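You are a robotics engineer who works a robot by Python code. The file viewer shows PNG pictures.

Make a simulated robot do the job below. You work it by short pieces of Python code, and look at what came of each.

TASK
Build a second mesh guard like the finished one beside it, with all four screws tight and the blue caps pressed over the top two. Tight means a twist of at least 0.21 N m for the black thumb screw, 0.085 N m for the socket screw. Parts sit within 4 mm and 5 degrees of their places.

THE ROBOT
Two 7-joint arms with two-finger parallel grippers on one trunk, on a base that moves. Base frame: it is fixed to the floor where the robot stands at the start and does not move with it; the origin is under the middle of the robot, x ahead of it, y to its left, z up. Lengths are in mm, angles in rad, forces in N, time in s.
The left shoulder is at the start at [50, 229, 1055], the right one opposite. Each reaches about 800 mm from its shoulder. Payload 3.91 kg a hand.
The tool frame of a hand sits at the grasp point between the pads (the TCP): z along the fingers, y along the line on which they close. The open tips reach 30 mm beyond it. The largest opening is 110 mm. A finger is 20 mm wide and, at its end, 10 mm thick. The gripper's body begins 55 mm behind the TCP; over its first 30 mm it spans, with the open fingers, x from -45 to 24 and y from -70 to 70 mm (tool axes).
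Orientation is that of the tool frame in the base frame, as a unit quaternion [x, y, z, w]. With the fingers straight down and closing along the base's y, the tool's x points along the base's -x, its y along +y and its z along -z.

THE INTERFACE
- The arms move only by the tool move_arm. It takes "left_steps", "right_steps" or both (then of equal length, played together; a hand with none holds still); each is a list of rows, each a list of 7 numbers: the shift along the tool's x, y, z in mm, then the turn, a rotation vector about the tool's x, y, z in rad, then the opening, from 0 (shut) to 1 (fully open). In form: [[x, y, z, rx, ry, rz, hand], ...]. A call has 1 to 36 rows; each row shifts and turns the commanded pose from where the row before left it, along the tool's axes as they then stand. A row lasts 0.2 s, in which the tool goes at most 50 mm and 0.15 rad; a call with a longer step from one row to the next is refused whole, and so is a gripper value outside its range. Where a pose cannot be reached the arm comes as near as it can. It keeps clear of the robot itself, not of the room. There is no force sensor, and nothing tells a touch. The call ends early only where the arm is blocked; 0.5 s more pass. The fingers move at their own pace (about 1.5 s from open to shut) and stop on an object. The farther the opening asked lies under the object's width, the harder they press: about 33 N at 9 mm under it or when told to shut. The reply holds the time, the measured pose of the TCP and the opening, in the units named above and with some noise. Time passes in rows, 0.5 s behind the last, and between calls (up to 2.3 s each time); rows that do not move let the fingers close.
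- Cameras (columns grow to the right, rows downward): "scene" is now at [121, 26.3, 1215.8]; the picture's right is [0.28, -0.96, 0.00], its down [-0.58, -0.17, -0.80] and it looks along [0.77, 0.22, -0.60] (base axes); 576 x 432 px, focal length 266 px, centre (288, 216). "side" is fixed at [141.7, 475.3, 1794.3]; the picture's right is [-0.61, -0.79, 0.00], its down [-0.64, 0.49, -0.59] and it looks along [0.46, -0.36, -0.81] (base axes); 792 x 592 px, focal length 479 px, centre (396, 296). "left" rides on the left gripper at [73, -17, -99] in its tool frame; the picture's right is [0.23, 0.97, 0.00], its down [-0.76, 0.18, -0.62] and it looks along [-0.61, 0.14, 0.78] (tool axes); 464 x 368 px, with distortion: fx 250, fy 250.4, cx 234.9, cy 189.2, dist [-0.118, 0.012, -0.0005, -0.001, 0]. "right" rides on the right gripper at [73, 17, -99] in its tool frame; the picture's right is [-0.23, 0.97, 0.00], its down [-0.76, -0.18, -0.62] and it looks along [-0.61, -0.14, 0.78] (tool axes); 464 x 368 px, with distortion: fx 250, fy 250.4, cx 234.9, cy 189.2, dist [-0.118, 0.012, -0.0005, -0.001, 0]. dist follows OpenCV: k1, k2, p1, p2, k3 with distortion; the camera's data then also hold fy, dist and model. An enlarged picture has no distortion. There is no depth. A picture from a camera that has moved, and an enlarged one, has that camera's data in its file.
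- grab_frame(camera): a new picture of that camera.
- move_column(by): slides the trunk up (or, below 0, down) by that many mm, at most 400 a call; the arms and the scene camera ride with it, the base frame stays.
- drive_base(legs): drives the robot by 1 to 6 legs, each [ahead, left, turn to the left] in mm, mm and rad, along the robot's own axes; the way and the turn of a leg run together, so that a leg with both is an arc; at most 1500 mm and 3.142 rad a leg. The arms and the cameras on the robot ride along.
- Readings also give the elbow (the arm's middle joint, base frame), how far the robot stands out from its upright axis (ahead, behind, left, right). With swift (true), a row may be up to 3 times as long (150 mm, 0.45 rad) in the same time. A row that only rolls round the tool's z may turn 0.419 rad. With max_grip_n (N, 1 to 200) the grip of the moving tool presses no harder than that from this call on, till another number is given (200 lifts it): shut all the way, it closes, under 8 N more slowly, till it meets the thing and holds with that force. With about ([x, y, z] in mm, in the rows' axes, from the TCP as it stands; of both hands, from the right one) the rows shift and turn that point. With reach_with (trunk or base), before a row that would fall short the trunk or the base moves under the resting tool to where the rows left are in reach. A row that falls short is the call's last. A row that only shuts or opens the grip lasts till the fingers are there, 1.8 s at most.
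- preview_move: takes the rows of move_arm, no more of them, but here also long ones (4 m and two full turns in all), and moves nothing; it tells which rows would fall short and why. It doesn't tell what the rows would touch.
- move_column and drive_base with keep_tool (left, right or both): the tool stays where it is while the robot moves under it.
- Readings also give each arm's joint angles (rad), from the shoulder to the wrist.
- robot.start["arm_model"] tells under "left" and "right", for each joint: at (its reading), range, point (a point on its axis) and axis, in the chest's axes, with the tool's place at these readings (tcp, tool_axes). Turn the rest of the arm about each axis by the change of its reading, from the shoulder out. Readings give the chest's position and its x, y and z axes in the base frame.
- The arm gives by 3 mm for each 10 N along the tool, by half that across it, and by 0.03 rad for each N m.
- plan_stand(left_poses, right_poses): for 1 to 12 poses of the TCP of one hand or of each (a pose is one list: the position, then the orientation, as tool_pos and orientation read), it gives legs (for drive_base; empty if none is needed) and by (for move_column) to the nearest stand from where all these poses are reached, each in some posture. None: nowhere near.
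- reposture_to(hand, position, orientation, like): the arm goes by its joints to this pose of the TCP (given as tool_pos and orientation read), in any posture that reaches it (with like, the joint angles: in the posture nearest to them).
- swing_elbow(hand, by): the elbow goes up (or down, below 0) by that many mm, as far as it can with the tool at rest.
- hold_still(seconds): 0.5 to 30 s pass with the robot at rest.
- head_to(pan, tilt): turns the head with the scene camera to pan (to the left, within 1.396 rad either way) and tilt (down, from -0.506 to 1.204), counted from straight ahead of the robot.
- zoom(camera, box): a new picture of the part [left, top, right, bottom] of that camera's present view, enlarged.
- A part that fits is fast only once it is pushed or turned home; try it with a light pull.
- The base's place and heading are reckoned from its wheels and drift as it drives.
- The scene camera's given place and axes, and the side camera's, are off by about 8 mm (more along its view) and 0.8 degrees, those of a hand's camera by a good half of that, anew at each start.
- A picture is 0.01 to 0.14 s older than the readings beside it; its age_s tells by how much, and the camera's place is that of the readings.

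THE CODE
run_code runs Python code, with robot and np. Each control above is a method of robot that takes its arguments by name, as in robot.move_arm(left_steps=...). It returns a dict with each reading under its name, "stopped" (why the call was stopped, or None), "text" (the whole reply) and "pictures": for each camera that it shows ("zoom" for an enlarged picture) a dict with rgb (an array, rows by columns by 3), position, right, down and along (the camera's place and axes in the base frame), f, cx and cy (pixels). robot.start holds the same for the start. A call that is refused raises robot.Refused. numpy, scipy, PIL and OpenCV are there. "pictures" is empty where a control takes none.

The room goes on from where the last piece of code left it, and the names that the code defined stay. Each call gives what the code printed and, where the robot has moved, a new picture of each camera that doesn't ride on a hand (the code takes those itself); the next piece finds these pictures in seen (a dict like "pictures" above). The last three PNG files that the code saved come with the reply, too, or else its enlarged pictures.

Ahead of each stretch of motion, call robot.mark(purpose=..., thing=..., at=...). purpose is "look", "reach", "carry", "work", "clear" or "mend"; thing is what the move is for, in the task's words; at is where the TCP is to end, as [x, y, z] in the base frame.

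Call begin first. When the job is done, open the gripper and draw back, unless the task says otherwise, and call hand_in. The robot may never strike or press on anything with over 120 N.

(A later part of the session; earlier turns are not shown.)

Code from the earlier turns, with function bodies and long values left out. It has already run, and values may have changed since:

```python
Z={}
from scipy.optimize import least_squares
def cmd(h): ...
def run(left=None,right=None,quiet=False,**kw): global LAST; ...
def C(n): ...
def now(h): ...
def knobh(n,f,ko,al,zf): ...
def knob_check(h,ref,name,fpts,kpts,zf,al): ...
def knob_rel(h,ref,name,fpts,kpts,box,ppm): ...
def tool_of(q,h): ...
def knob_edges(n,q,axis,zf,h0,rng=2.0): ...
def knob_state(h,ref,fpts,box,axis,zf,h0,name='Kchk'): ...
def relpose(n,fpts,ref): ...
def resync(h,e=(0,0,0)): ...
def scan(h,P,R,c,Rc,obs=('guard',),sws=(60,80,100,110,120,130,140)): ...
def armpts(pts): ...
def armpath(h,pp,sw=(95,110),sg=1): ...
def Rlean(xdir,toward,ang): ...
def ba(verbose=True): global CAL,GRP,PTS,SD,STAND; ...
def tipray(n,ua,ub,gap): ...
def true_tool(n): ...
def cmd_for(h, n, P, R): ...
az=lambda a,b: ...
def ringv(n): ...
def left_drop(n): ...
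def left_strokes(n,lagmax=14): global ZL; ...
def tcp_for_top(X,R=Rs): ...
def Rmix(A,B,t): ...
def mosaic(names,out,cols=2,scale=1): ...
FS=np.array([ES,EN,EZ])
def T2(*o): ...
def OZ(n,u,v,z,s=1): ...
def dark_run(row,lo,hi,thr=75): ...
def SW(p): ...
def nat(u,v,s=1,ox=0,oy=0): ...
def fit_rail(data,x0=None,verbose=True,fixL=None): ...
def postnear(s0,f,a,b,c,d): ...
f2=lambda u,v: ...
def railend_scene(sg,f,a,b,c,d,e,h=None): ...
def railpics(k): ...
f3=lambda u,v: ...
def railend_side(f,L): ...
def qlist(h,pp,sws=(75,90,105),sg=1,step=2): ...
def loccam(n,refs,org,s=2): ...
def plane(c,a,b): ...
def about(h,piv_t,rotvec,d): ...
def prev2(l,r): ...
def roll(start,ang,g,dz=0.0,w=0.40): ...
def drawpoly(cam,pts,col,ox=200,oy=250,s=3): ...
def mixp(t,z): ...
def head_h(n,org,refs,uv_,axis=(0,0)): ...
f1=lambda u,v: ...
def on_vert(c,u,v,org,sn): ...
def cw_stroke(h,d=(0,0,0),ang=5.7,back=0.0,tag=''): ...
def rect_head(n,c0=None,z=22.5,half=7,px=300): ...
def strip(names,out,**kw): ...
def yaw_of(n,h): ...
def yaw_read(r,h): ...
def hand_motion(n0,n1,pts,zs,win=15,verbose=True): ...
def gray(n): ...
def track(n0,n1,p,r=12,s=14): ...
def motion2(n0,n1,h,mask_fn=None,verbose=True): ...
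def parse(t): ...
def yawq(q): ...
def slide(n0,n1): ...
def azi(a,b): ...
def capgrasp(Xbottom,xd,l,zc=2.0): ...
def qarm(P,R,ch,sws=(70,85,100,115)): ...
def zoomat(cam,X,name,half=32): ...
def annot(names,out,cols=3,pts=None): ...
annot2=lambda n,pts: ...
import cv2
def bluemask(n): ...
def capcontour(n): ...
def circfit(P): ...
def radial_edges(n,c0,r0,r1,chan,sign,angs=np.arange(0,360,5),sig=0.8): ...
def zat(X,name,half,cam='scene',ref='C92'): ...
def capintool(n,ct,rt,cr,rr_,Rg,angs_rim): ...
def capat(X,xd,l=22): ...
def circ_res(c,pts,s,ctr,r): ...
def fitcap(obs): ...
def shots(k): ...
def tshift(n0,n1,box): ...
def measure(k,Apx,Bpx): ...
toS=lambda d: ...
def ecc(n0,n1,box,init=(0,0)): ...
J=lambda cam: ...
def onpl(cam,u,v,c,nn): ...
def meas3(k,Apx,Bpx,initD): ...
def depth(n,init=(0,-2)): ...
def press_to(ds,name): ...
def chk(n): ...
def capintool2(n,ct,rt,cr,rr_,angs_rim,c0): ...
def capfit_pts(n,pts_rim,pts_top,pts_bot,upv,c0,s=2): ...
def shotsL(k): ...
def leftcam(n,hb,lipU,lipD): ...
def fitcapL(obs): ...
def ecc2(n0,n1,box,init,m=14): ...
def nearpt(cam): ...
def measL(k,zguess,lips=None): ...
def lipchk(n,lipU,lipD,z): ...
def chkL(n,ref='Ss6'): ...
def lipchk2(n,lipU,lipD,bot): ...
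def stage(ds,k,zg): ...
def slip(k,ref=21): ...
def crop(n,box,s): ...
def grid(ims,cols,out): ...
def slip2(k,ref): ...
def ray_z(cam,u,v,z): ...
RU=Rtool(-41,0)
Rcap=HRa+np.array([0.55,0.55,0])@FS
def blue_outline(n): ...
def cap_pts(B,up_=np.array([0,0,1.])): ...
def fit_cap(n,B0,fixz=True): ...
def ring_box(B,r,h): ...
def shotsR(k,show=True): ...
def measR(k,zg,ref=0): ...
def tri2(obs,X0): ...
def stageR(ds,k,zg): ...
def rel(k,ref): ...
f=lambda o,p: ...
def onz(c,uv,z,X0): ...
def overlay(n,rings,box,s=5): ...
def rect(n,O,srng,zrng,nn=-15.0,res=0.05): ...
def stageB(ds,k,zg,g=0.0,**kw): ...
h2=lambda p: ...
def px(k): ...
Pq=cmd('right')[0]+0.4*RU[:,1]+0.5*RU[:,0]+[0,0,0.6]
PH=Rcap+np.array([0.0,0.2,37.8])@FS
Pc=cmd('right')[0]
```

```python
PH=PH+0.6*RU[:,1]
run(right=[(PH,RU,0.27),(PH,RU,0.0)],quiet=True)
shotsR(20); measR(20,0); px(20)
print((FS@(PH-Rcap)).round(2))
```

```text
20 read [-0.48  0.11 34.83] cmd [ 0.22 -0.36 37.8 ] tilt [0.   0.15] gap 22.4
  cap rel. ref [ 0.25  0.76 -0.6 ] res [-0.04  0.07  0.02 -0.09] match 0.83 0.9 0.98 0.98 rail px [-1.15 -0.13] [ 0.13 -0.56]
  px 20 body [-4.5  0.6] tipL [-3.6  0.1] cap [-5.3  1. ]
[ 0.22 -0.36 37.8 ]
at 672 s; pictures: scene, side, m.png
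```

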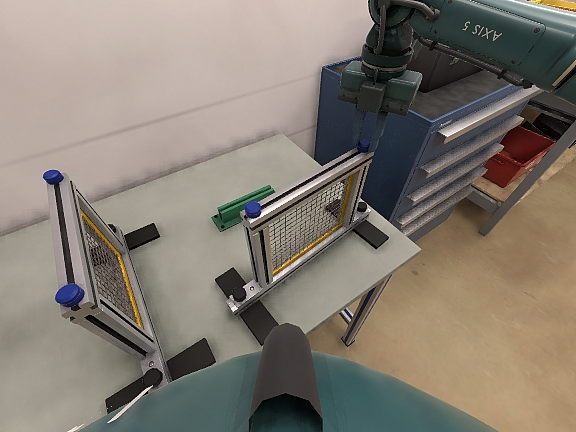

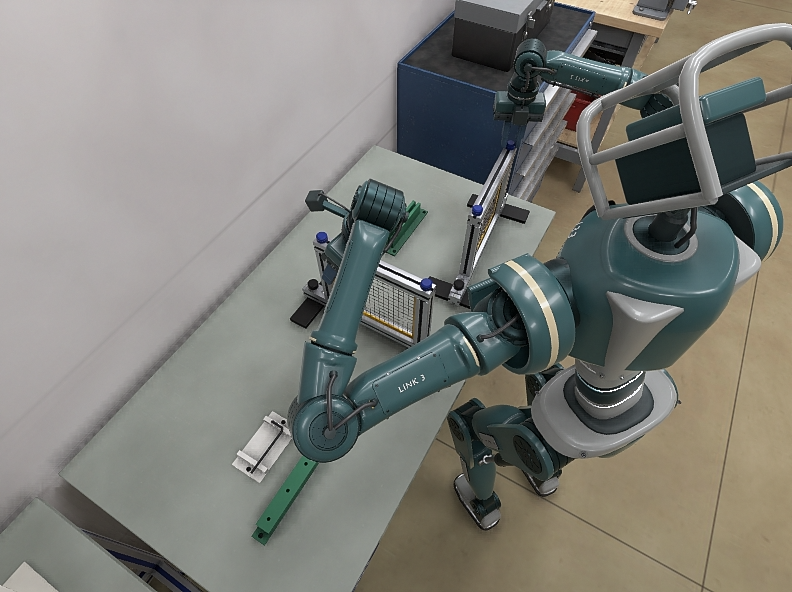

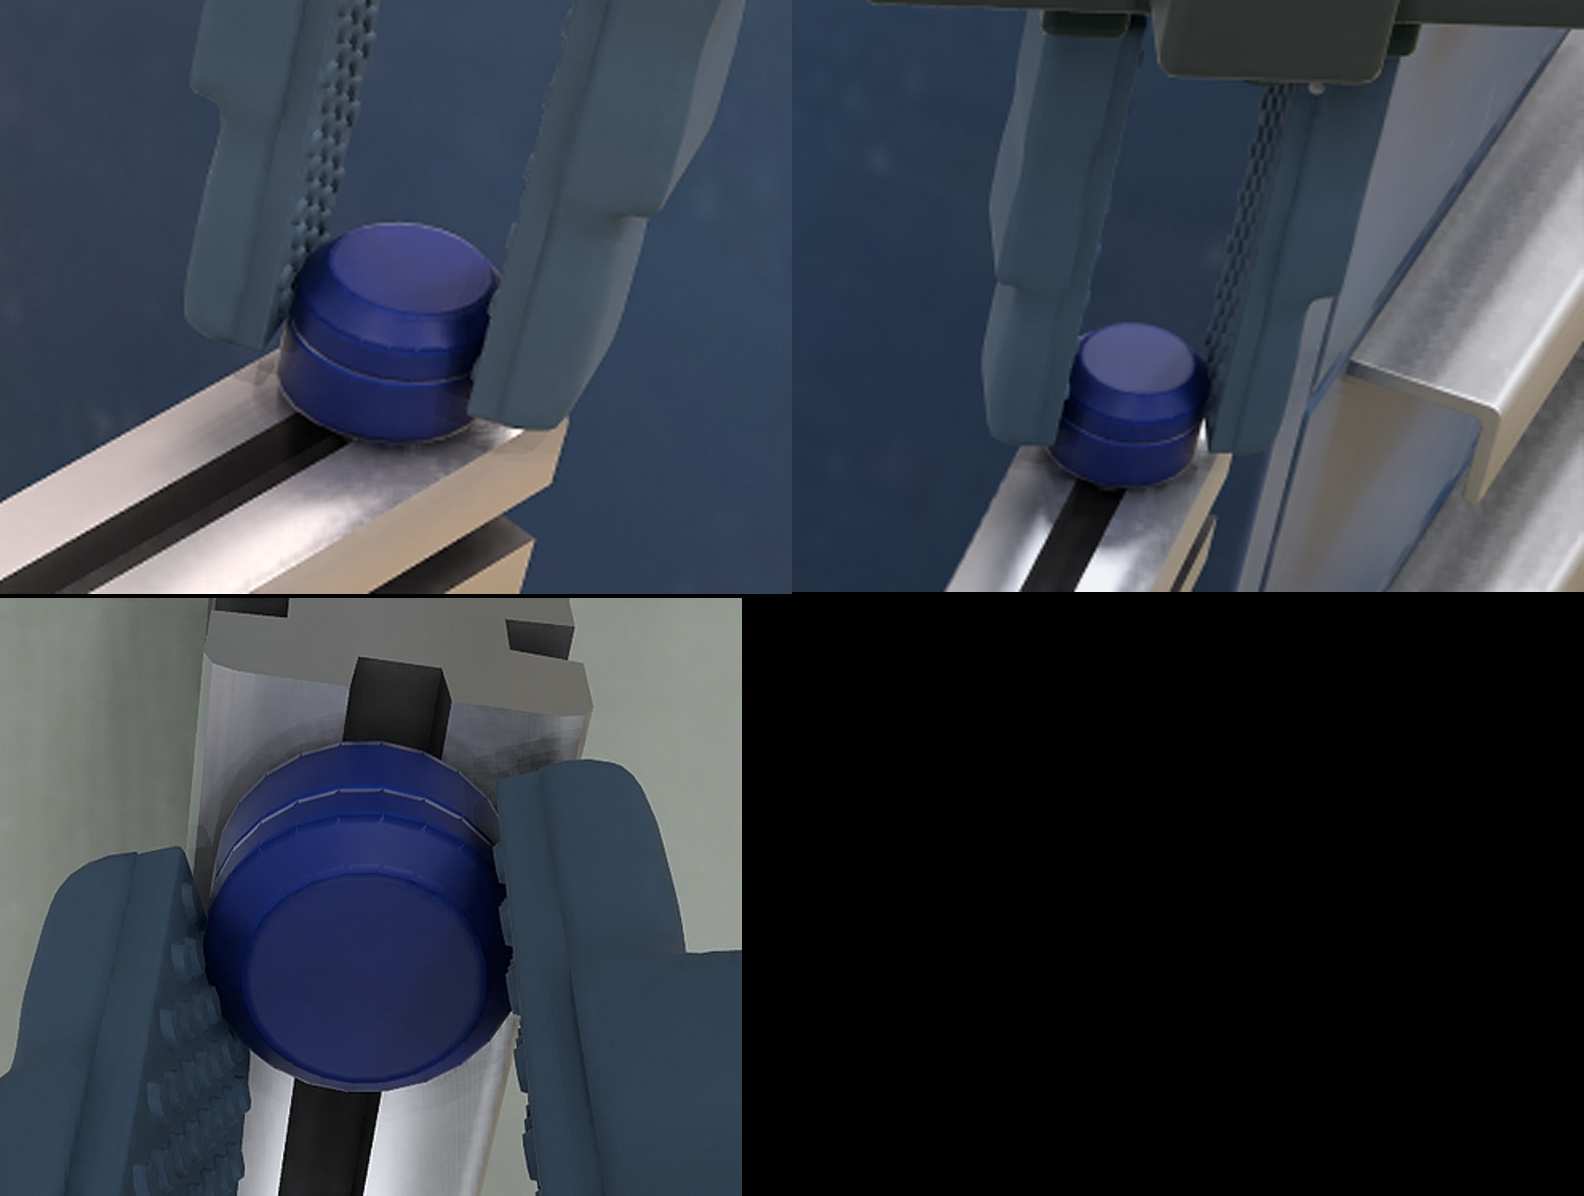

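```python
PM=PH+np.array([-0.8,0.1,0])@FS
robot.mark(purpose='mend',thing='right blue cap',at=[float(v) for v in PM+[0,0,6.6]])
run(right=[(PH+(PM-PH)*f+[0,0,d],RU,0.0) for f,d in ((0,2),(0,6),(0.3,11),(0.7,15),(1,17),(1,17),(1,14),(1,10.5),(1,8),(1,6.8),(1,6.6))],quiet=True)
shotsR(21); measR(21,6.5); measR(21,-1,ref=9); px(21) if False else None
```

```text
21 read [-0.78  0.12 40.55] cmd [-0.58 -0.26 44.4 ] tilt [-0.13  0.1 ] gap 22.6
  cap rel. ref [-1.4   0.53  6.21] res [-0.03  0.06  0.02 -0.07] match 0.82 0.89 0.98 0.97 rail px [-1.19 -0.18] [ 0.12 -0.59]
  cap rel. ref [-1.92 -0.63 -0.84] res [-0.02  0.03  0.01 -0.04] match 0.72 0.86 0.99 0.99 rail px [0.05 0.03] [-0.18 -0.43]
at 675 s; pictures: scene, side, m.png
```

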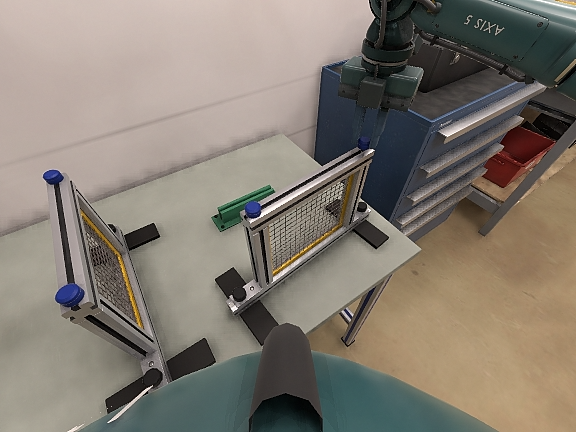

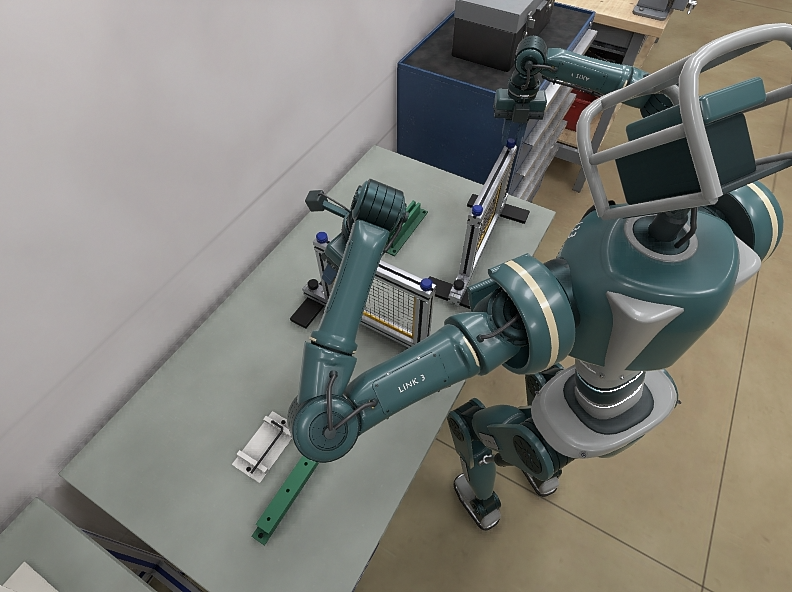

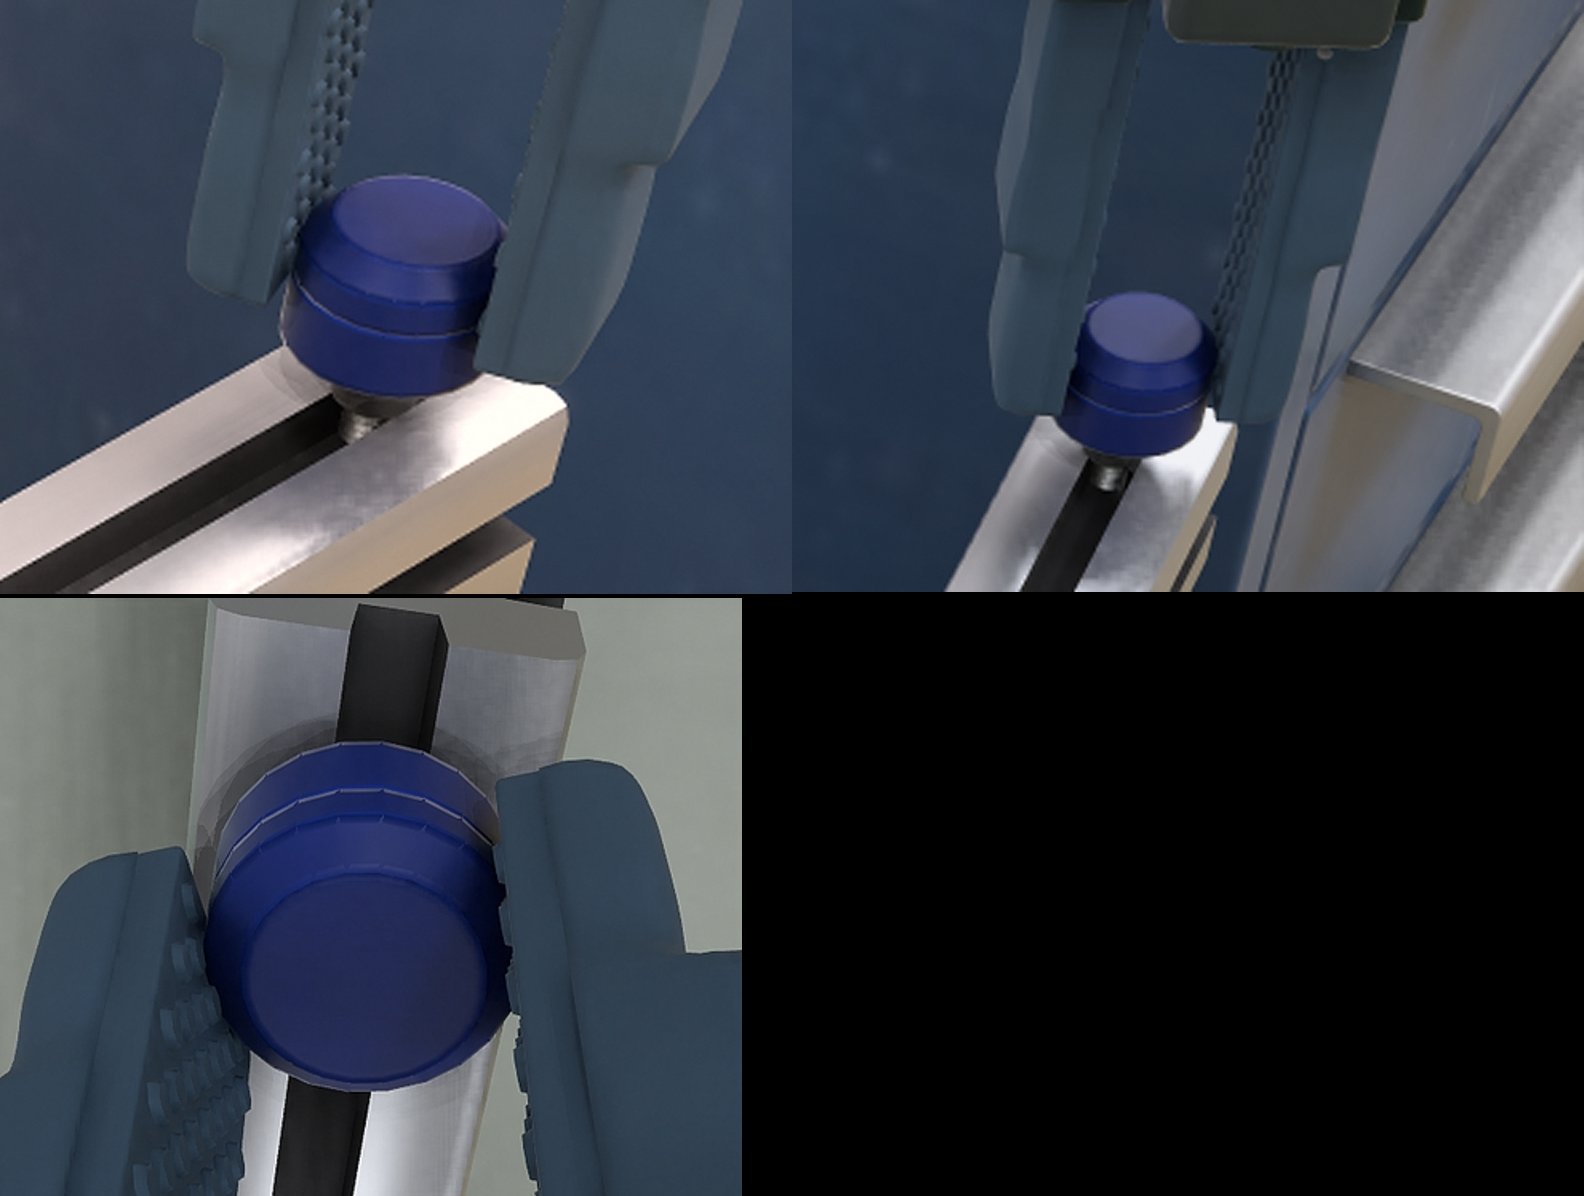

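```python
PM=PM+np.array([0.7,0.5,0])@FS
run(right=[(PM+[0,0,d],RU,0.0) for d in (6.4,5.8,4.8,3.6,2.6,2.2)],quiet=True)
shotsR(22); measR(22,1.9); measR(22,0,ref=10); px(22)
```

```text
22 read [-0.99 -0.38 37.52] cmd [ 0.12  0.24 40.  ] tilt [-0.09  0.17] gap 22.6
  cap rel. ref [0.11 0.54 2.12] res [-0.05  0.09  0.02 -0.11] match 0.83 0.89 0.97 0.98 rail px [-1.53  0.2 ] [ 0.12 -0.59]
  cap rel. ref [ 0.33 -0.6   0.5 ] res [-0.01  0.02  0.   -0.02] match 0.88 0.95 0.99 0.99 rail px [-0.08 -0.05] [-0.18 -0.44]
  px 22 body [  0.7 -14.4] tipL [  0.4 -14. ] cap [ -0.6 -12.7]
at 676 s; pictures: scene, side, m.png
```

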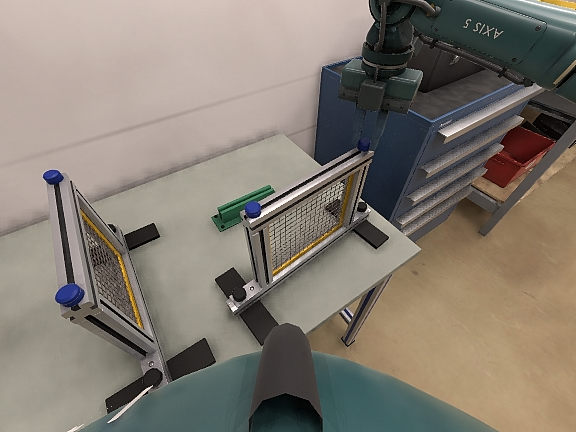

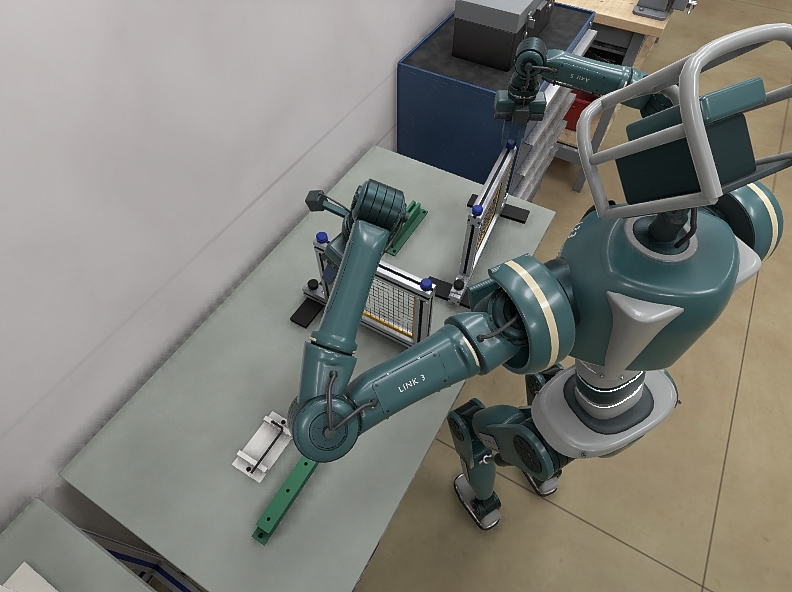

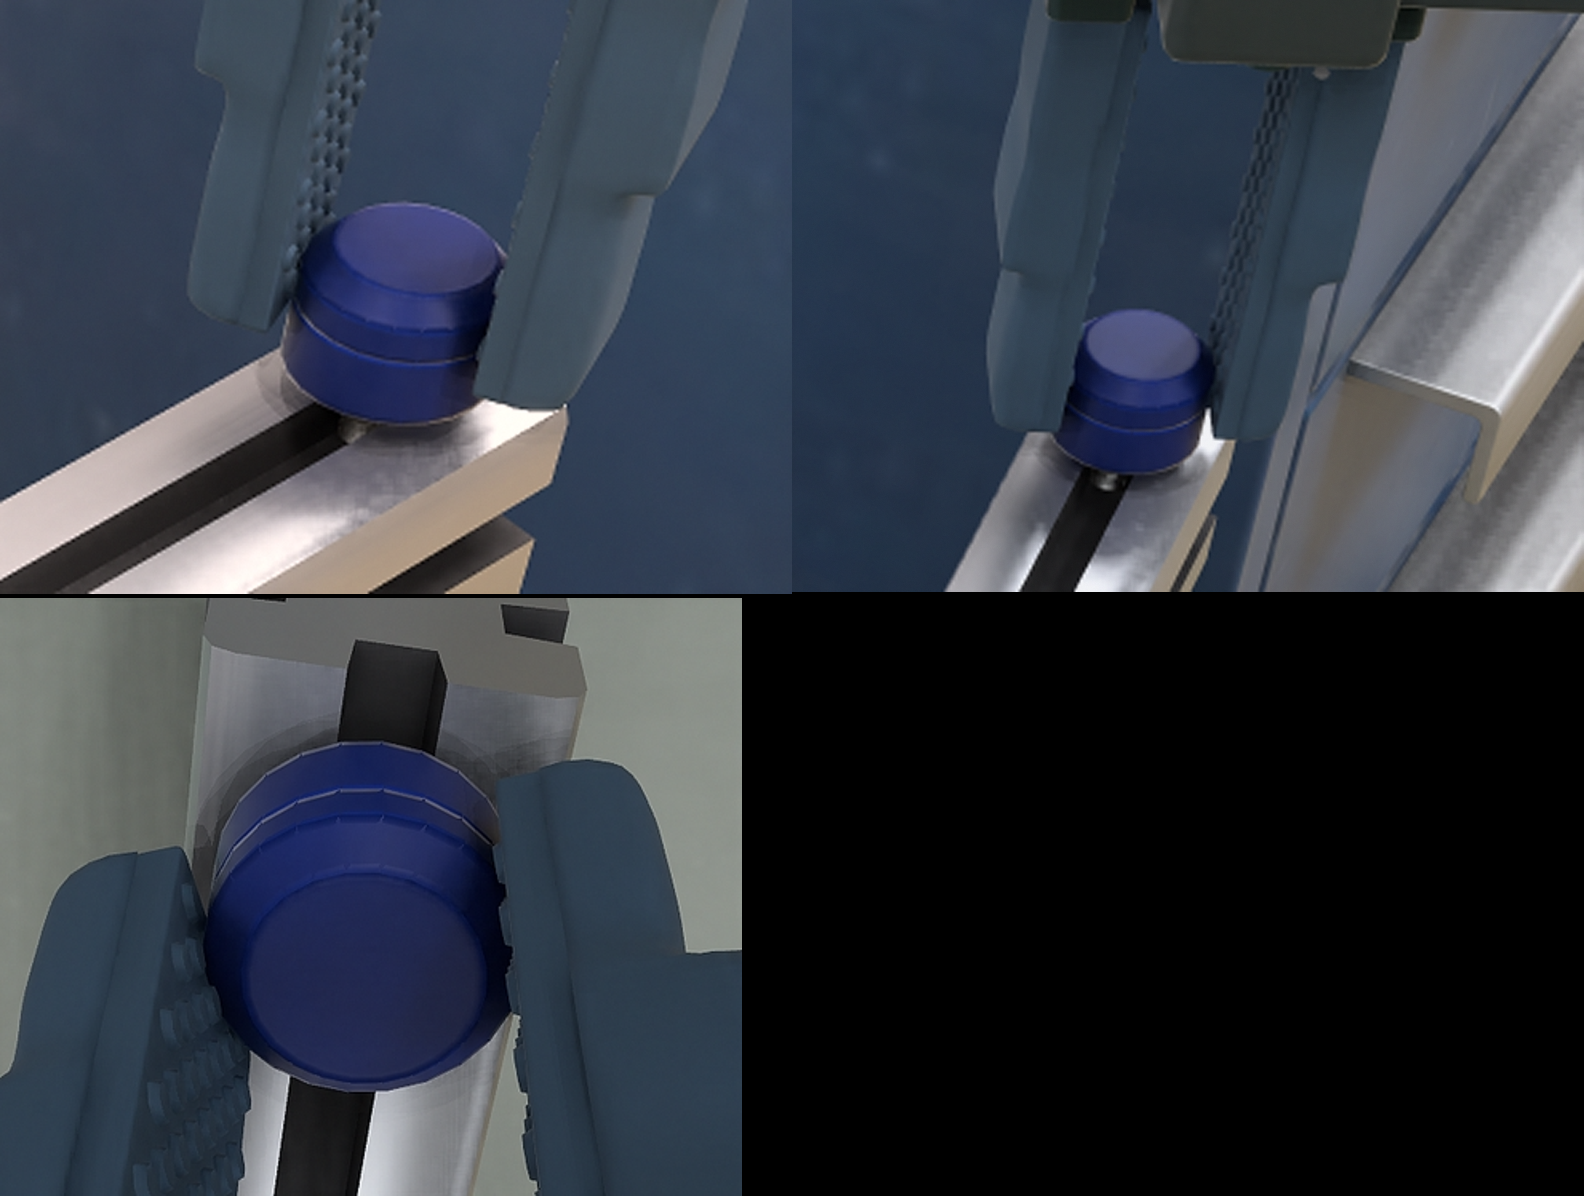

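```python
PM=PM+np.array([-0.4,0.55,0])@FS
robot.mark(purpose='work',thing='right blue cap',at=[float(v) for v in PM-[0,0,1.4]])
bias=np.array([0.0,0.12,0])@FS
def stageC(ds,k,zg,g=0.0,**kw):
    run(right=[(PM+bias*max(0,-d)+[0,0,d],RU,g) for d in ds],quiet=True,**kw); shotsR(k); x=measR(k,zg); px(k); return x
stageC([1.8,0.5,-1.8,-4.3],23,0.2)
stageC([-6.3,-8.2],24,-0.3)
```

```text
23 read [-1.22 -0.4  35.27] cmd [-0.28  1.31 33.5 ] tilt [-0.34  0.05] gap 22.6
  cap rel. ref [-0.35  0.51  0.54] res [-0.01  0.03  0.01 -0.03] match 0.83 0.91 0.99 0.99 rail px [-4.01  0.07] [ 0.07 -0.74]
  px 23 body [-2.4 -1.4] tipL [-2. -4.] cap [-3.3 -3. ]
24 read [-0.32 -0.08 35.37] cmd [-0.28  1.77 29.6 ] tilt [-0.48 -0.11] gap 22.6
  cap rel. ref [-0.4   0.5   0.57] res [-0.03  0.06  0.02 -0.07] match 0.84 0.91 0.98 0.99 rail px [-5.59  0.26] [ 0.05 -0.81]
  px 24 body [-2.2  0.4] tipL [-2.  -3.8] cap [-3.3 -2.8]
at 678 s; pictures: scene, side, m.png
```

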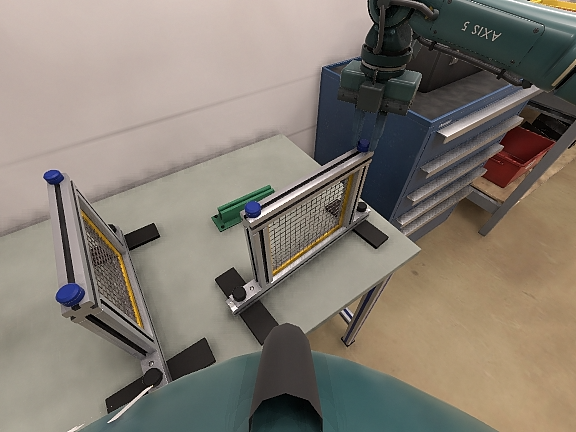

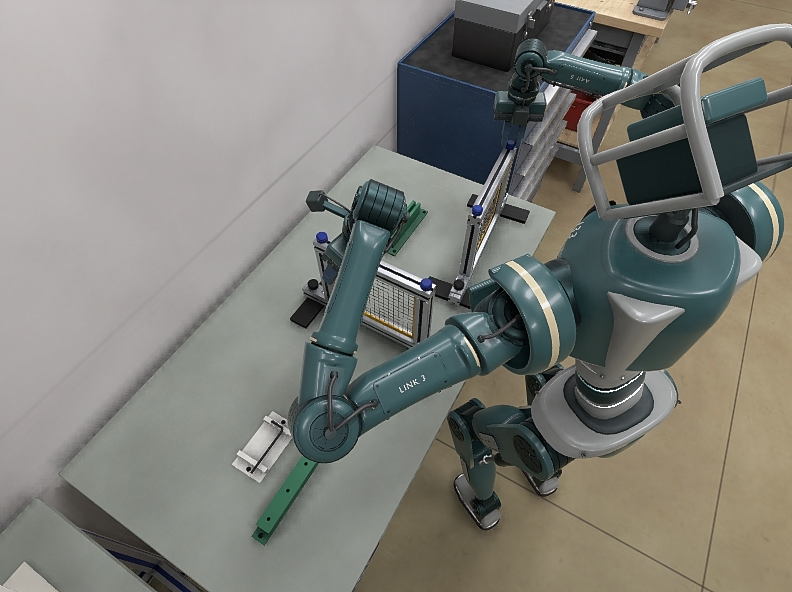

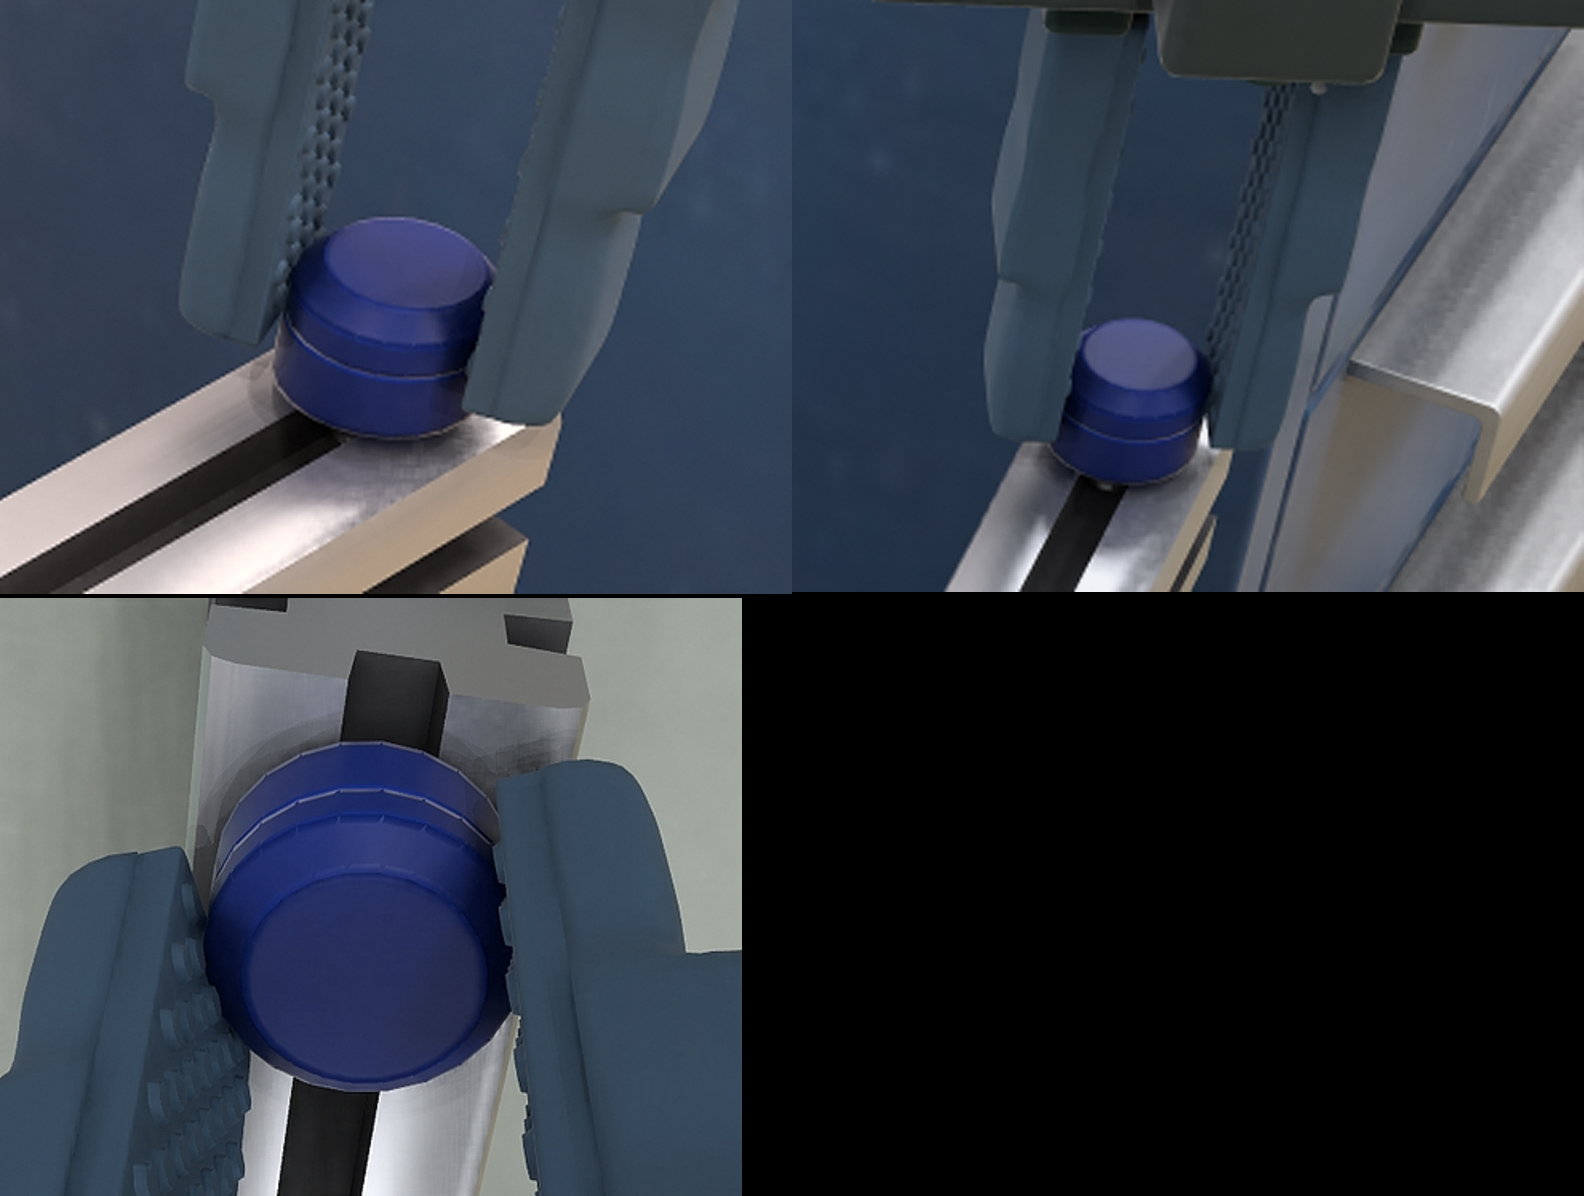

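```python
bias=np.array([0.0,0.10,0])@FS
x=stageC([-9.8,-11.4],25,-0.8)
```

```text
25 read [-0.31 -0.54 34.88] cmd [-0.28  1.93 26.4 ] tilt [-0.54 -0.15] gap 22.6
  cap rel. ref [-0.2   0.12  0.3 ] res [-0.02  0.05  0.01 -0.06] match 0.92 0.94 0.99 0.99 rail px [-6.99 -0.02] [-0.01 -0.96]
  px 25 body [-0.9  4.8] tipL [-1.  -1.4] cap [-0.9 -1.7]
at 678 s; pictures: scene, side, m.png
```

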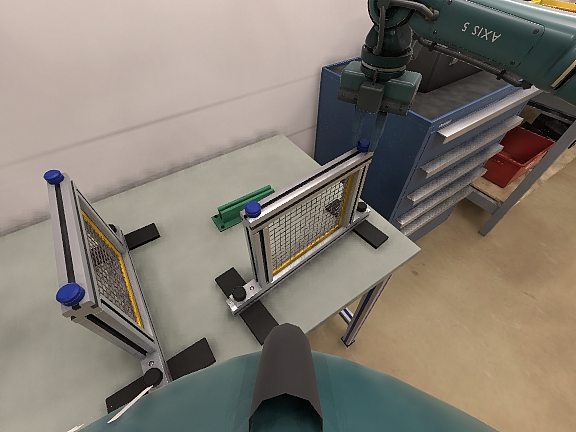

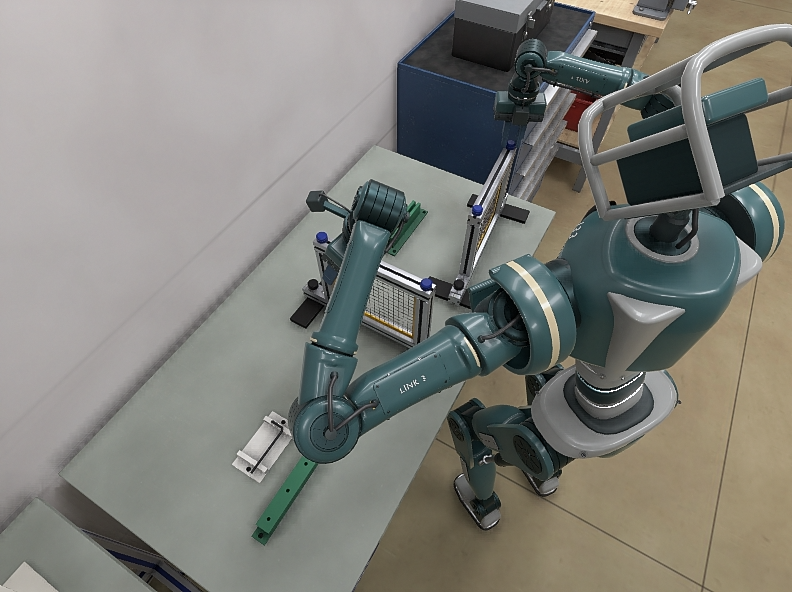

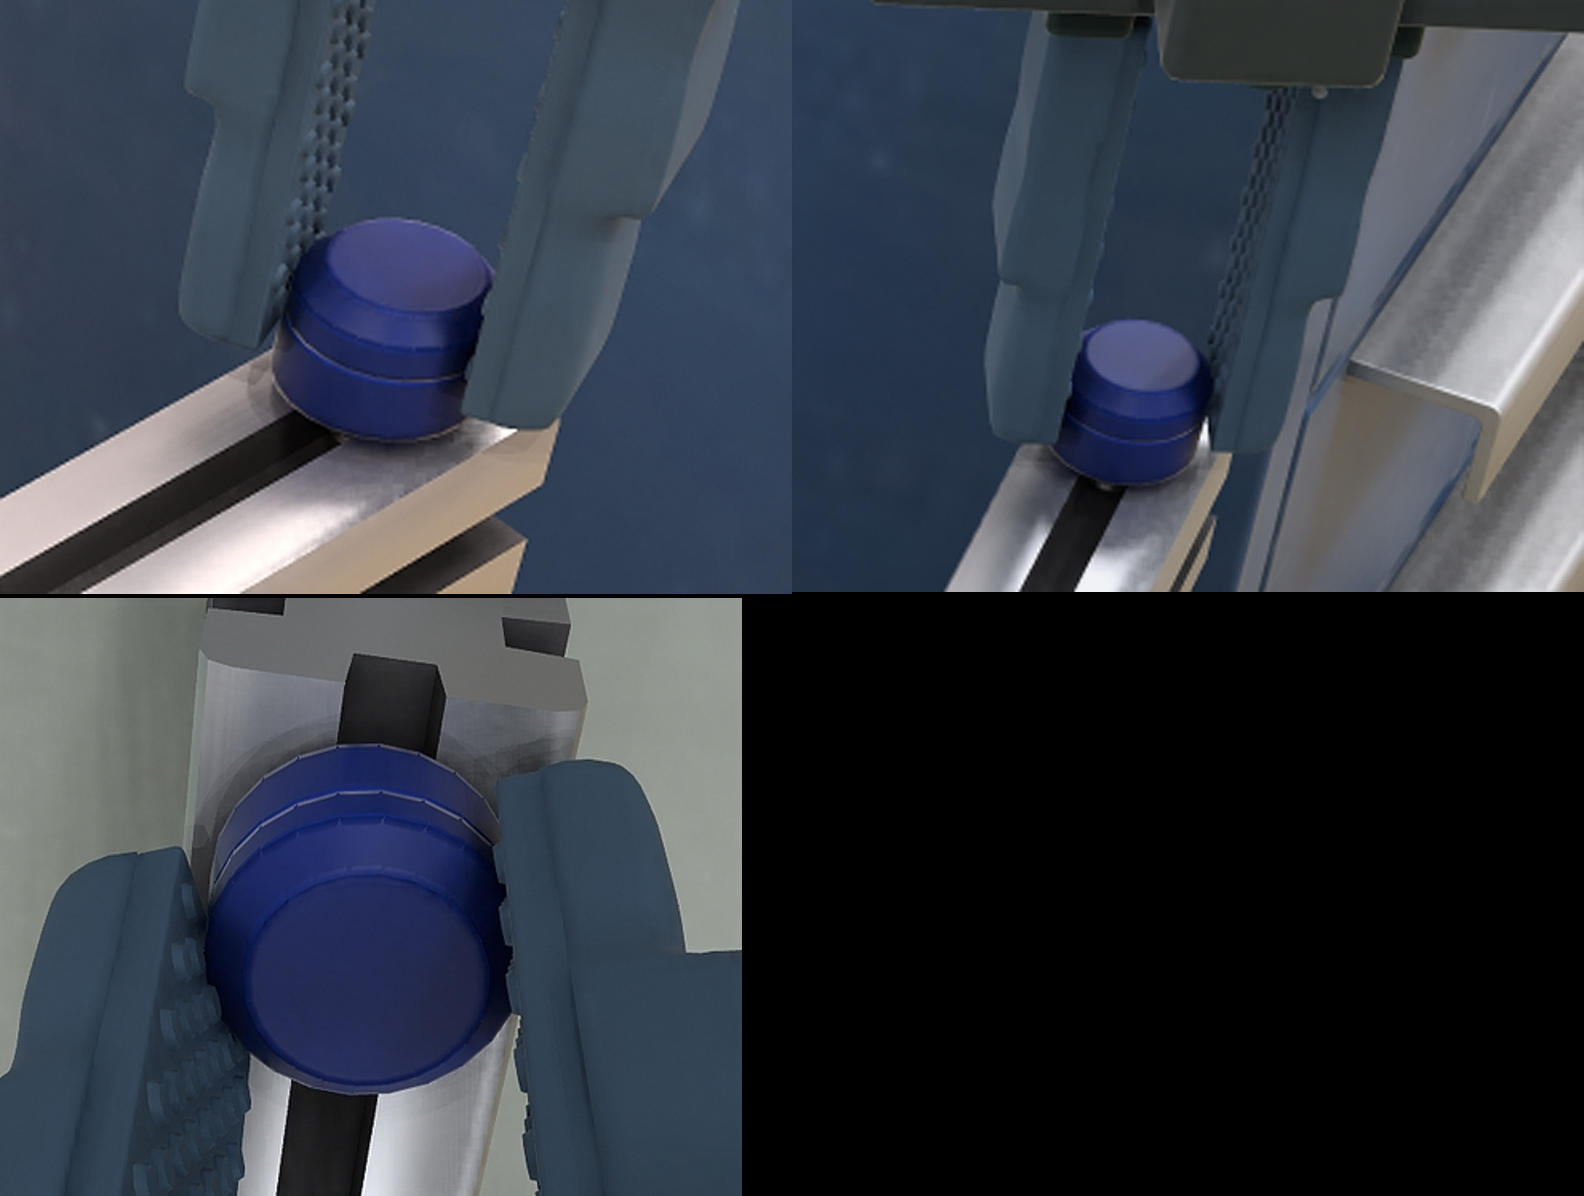

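```python
def cap_edges(n):
    a=cv2.GaussianBlur(Z[n]['rgb'].astype(np.float32),(0,0),1.2); bl=(a[...,2]-0.5*(a[...,0]+a[...,1]))/(a.mean(2)+12)
    m=(bl>0.42); out=[]
    fr=[];re=[]
    for u in range(335,580,3):
        col=np.where(m[100:680,u])[0]
        if len(col)<50: continue
        fr.append((u,col[0]+100)); re.append((u,col[-1]+100))
    return np.array(fr,float),np.array(re,float)
def slot_edges(n):
    g=cv2.GaussianBlur(Z[n]['rgb'].astype(np.float32).mean(2),(0,0),1.0); L=[];Rr_=[]
    for v in range(660,740,4):
        row=g[v]; u0=300+np.argmin(cv2.blur(row[None,300:520],(41,1))[0]); d=np.gradient(row)
        l=u0-80+np.argmin(d[u0-80:u0]); r=u0+np.argmax(d[u0:u0+90]); L.append((l,v)); Rr_.append((r,v))
    return np.array(L,float),np.array(Rr_,float)
def backproj(c,uv,z):
    d=np.array(c['along'])+np.outer((uv[:,0]-c['cx'])/c['f'],c['right'])+np.outer((uv[:,1]-c['cy'])/c['f'],c['down']); o=np.array(c['position'])
    return o+d*((z-o[2])/d[:,2])[:,None]
def fitc(P,r):
    so=least_squares(lambda x:np.hypot(P[:,0]-x[0],P[:,1]-x[1])-r,[0,0.],loss='soft_l1',f_scale=0.1); return so.x
zs={-1:0,0:0,3:1.66,4:-1.05,5:-1.1,6:-0.1,7:-0.1,10:1.86,11:0.6,12:0.6,13:-1.0,14:-1.0,15:-1.4,16:-1.4,17:-0.8,18:0.2,19:-0.1,20:-0.3,22:2.2,23:0.55,24:0.55,25:0.3}
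Z['Rr-1']=Z['R302']
tpl=(400,40,600,140)
for k,zc in zs.items():
    n='Rr%d'%k; c=dict(C(n)); fr,re=cap_edges(n); L,Rr_=slot_edges(n)
    # camera height from the cap's known height and the slot width is too weak: use side-view hand height
    hb=ecc2('Sr0','Sr%d'%k,(385,45,590,100),(0,0),m=28)[0][1]
    Pt,Rt=true_tool(n); zt=Rcap[2]+35.0-hb/6.3*0.85
    c['position']=np.array(c['position'])+[0,0,zt-Pt[2]]
    q=lambda X:(X-Rcap)@FS.T
    nl=q(backproj(c,L,Rcap[2]))[:,1].mean(); nr=q(backproj(c,Rr_,Rcap[2]))[:,1].mean(); n0=(nl+nr)/2
    h0=1.3+zc
    b=fitc(q(backproj(c,fr,Rcap[2]+h0+0.6)),11.9); t=fitc(q(backproj(c,re,Rcap[2]+h0+11.3)),11.9)
    print('%3d h %.1f  slot w %.2f  bottom n %.2f  shoulder n %.2f  roll deg %.1f  pitch %.1f'%(k,h0,nl-nr,b[1]-n0,t[1]-n0,np.degrees((t[1]-b[1])/10.7),np.degrees((t[0]-b[0])/10.7)))
```

```text
Traceback (most recent call last):
  File "code362", line 25, in <module>
    n='Rr%d'%k; c=dict(C(n)); fr,re=cap_edges(n); L,Rr_=slot_edges(n)
                                    ~~~~~~~~~^^^
  File "code362", line 6, in cap_edges
    col=np.where(m[100:680,u])[0]
                 ~^^^^^^^^^^^
IndexError: index 464 is out of bounds for axis 1 with size 464
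at 678 s; pictures: none, as the robot has not moved
```

```python
def cap_edges(n):
    a=cv2.GaussianBlur(Z[n]['rgb'].astype(np.float32),(0,0),0.8); bl=(a[...,2]-0.5*(a[...,0]+a[...,1]))/(a.mean(2)+12)
    fr=[];re=[]
    for u in range(160,297,2):
        p=bl[:,u]; col=np.where(p[55:335]>0.42)[0]
        if len(col)<50: continue
        i,j=col[0]+55,col[-1]+55
        fr.append((u,i-(p[i]-0.42)/(p[i]-p[i-1]))); re.append((u,j+(p[j]-0.42)/(p[j]-p[j+1])))
    return np.array(fr,float),np.array(re,float)
def slot_edges(n):
    g=cv2.GaussianBlur(Z[n]['rgb'].astype(np.float32).mean(2),(0,0),0.8); L=[];Rr_=[]
    def sub(d,i): return i+0.5*(d[i-1]-d[i+1])/(d[i-1]-2*d[i]+d[i+1])
    for v in range(330,370,2):
        row=g[v]; u0=170+np.argmin(cv2.blur(row[None,170:240],(31,1))[0]); d=np.gradient(row)
        l=u0-50+np.argmin(d[u0-50:u0]); r=u0+np.argmax(d[u0:u0+55]); L.append((sub(d,l),v)); Rr_.append((sub(d,r),v))
    return np.array(L,float),np.array(Rr_,float)
def capfit(k,zc):
    n='Rr%d'%k; c=dict(C(n)); fr,re=cap_edges(n); L,Rr_=slot_edges(n)
    hb=ecc2('Sr0','Sr%d'%k,(385,45,590,100),(0,0),m=28)[0][1]
    Pt,Rt=true_tool(n); zt=Rcap[2]+35.0-hb/6.3*0.85
    c['position']=np.array(c['position'])+[0,0,zt-Pt[2]]
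    q=lambda X:(X-Rcap)@FS.T
    nl=np.median(q(backproj(c,L,Rcap[2]))[:,1]); nr=np.median(q(backproj(c,Rr_,Rcap[2]))[:,1]); n0=(nl+nr)/2
    h0=1.3+zc
    b=fitc(q(backproj(c,fr,Rcap[2]+h0+0.6)),11.9); t=fitc(q(backproj(c,re,Rcap[2]+h0+11.3)),11.9)
    print('%3d h %.1f  slot w %.2f  bottom n %.2f  shoulder n %.2f  roll deg %.1f  pitch %.1f'%(k,h0,nl-nr,b[1]-n0,t[1]-n0,np.degrees((t[1]-b[1])/10.7),np.degrees((t[0]-b[0])/10.7)))
for k,zc in zs.items(): capfit(k,zc)
```

```text
-1 h 1.3  slot w 7.75  bottom n 0.10  shoulder n -0.58  roll deg -3.6  pitch -1.3
  0 h 1.3  slot w 7.69  bottom n -0.01  shoulder n -0.41  roll deg -2.1  pitch -0.5
  3 h 3.0  slot w 7.66  bottom n 0.27  shoulder n -0.05  roll deg -1.7  pitch 0.1
  4 h 0.2  slot w 7.66  bottom n -0.10  shoulder n -0.42  roll deg -1.7  pitch 0.2
  5 h 0.2  slot w 7.66  bottom n -0.16  shoulder n -0.50  roll deg -1.8  pitch 0.5
  6 h 1.2  slot w 7.68  bottom n 0.05  shoulder n -0.49  roll deg -2.9  pitch 0.3
  7 h 1.2  slot w 7.69  bottom n 0.15  shoulder n -0.19  roll deg -1.8  pitch -0.1
 10 h 3.2  slot w 7.65  bottom n 0.53  shoulder n 0.14  roll deg -2.1  pitch 0.5
 11 h 1.9  slot w 7.64  bottom n 0.02  shoulder n -0.32  roll deg -1.9  pitch 0.6
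 12 h 1.9  slot w 7.65  bottom n 0.02  shoulder n -0.29  roll deg -1.7  pitch 0.5
 13 h 0.3  slot w 7.68  bottom n 0.10  shoulder n -0.23  roll deg -1.8  pitch -0.1
 14 h 0.3  slot w 7.68  bottom n 0.08  shoulder n -0.26  roll deg -1.9  pitch -0.0
 15 h -0.1  slot w 7.64  bottom n 0.17  shoulder n -0.31  roll deg -2.6  pitch 1.3
 16 h -0.1  slot w 7.63  bottom n 0.23  shoulder n 0.02  roll deg -1.1  pitch 0.8
 17 h 0.5  slot w 7.65  bottom n 0.78  shoulder n 0.60  roll deg -1.0  pitch 0.6
 18 h 1.5  slot w 7.66  bottom n 0.30  shoulder n -0.11  roll deg -2.2  pitch 1.1
 19 h 1.2  slot w 7.69  bottom n 0.08  shoulder n -0.33  roll deg -2.2  pitch -0.6
 20 h 1.0  slot w 7.72  bottom n 0.23  shoulder n -0.23  roll deg -2.5  pitch -0.9
 22 h 3.5  slot w 7.67  bottom n -0.07  shoulder n -0.58  roll deg -2.7  pitch -0.1
 23 h 1.9  slot w 7.67  bottom n 0.09  shoulder n -0.39  roll deg -2.5  pitch 0.1
 24 h 1.9  slot w 7.66  bottom n 0.06  shoulder n -0.39  roll deg -2.4  pitch 0.4
 25 h 1.6  slot w 7.65  bottom n -0.03  shoulder n -0.35  roll deg -1.7  pitch -0.1
at 678 s; pictures: none, as the robot has not moved
```

```python
bias=np.array([0.0,0.13,0])@FS
x=stageC([-12.4,-13.4],26,-0.8); capfit(26,x[2])
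def slipR(k,ref): print('  slip px',ecc2('Rr%d'%ref,'Rr%d'%k,(160,110,300,190),(0,0),m=20),ecc2('Rr%d'%ref,'Rr%d'%k,(160,260,300,320),(0,0),m=20))
slipR(26,22); slipR(25,22); slipR(13,10); slipR(5,3)
```

```text
26 read [-0.33 -0.95 32.75] cmd [-0.28  2.53 24.4 ] tilt [-0.59  0.11] gap 22.5
  cap rel. ref [-0.34  0.51 -1.33] res [-0.03  0.05  0.01 -0.06] match 0.79 0.9 0.98 0.98 rail px [-4.85 -0.83] [-0.04 -1.  ]
  px 26 body [-9.3 23.5] tipL [-6.9 15.9] cap [-5.7  7. ]
 26 h -0.0  slot w 7.69  bottom n 0.07  shoulder n -0.31  roll deg -2.0  pitch -1.0
  slip px (array([-0.35,  6.71]), 0.89) (array([1.35, 8.59]), 0.84)
  slip px (array([1.15, 1.23]), 0.9) (array([0.74, 1.8 ]), 0.94)
  slip px (array([0.15, 3.31]), 0.91) (array([-0.66,  4.49]), 0.9)
  slip px (array([-0.25,  0.  ]), 0.96) (array([-0.17,  0.18]), 0.95)
at 679 s; pictures: scene, side, m.png
```

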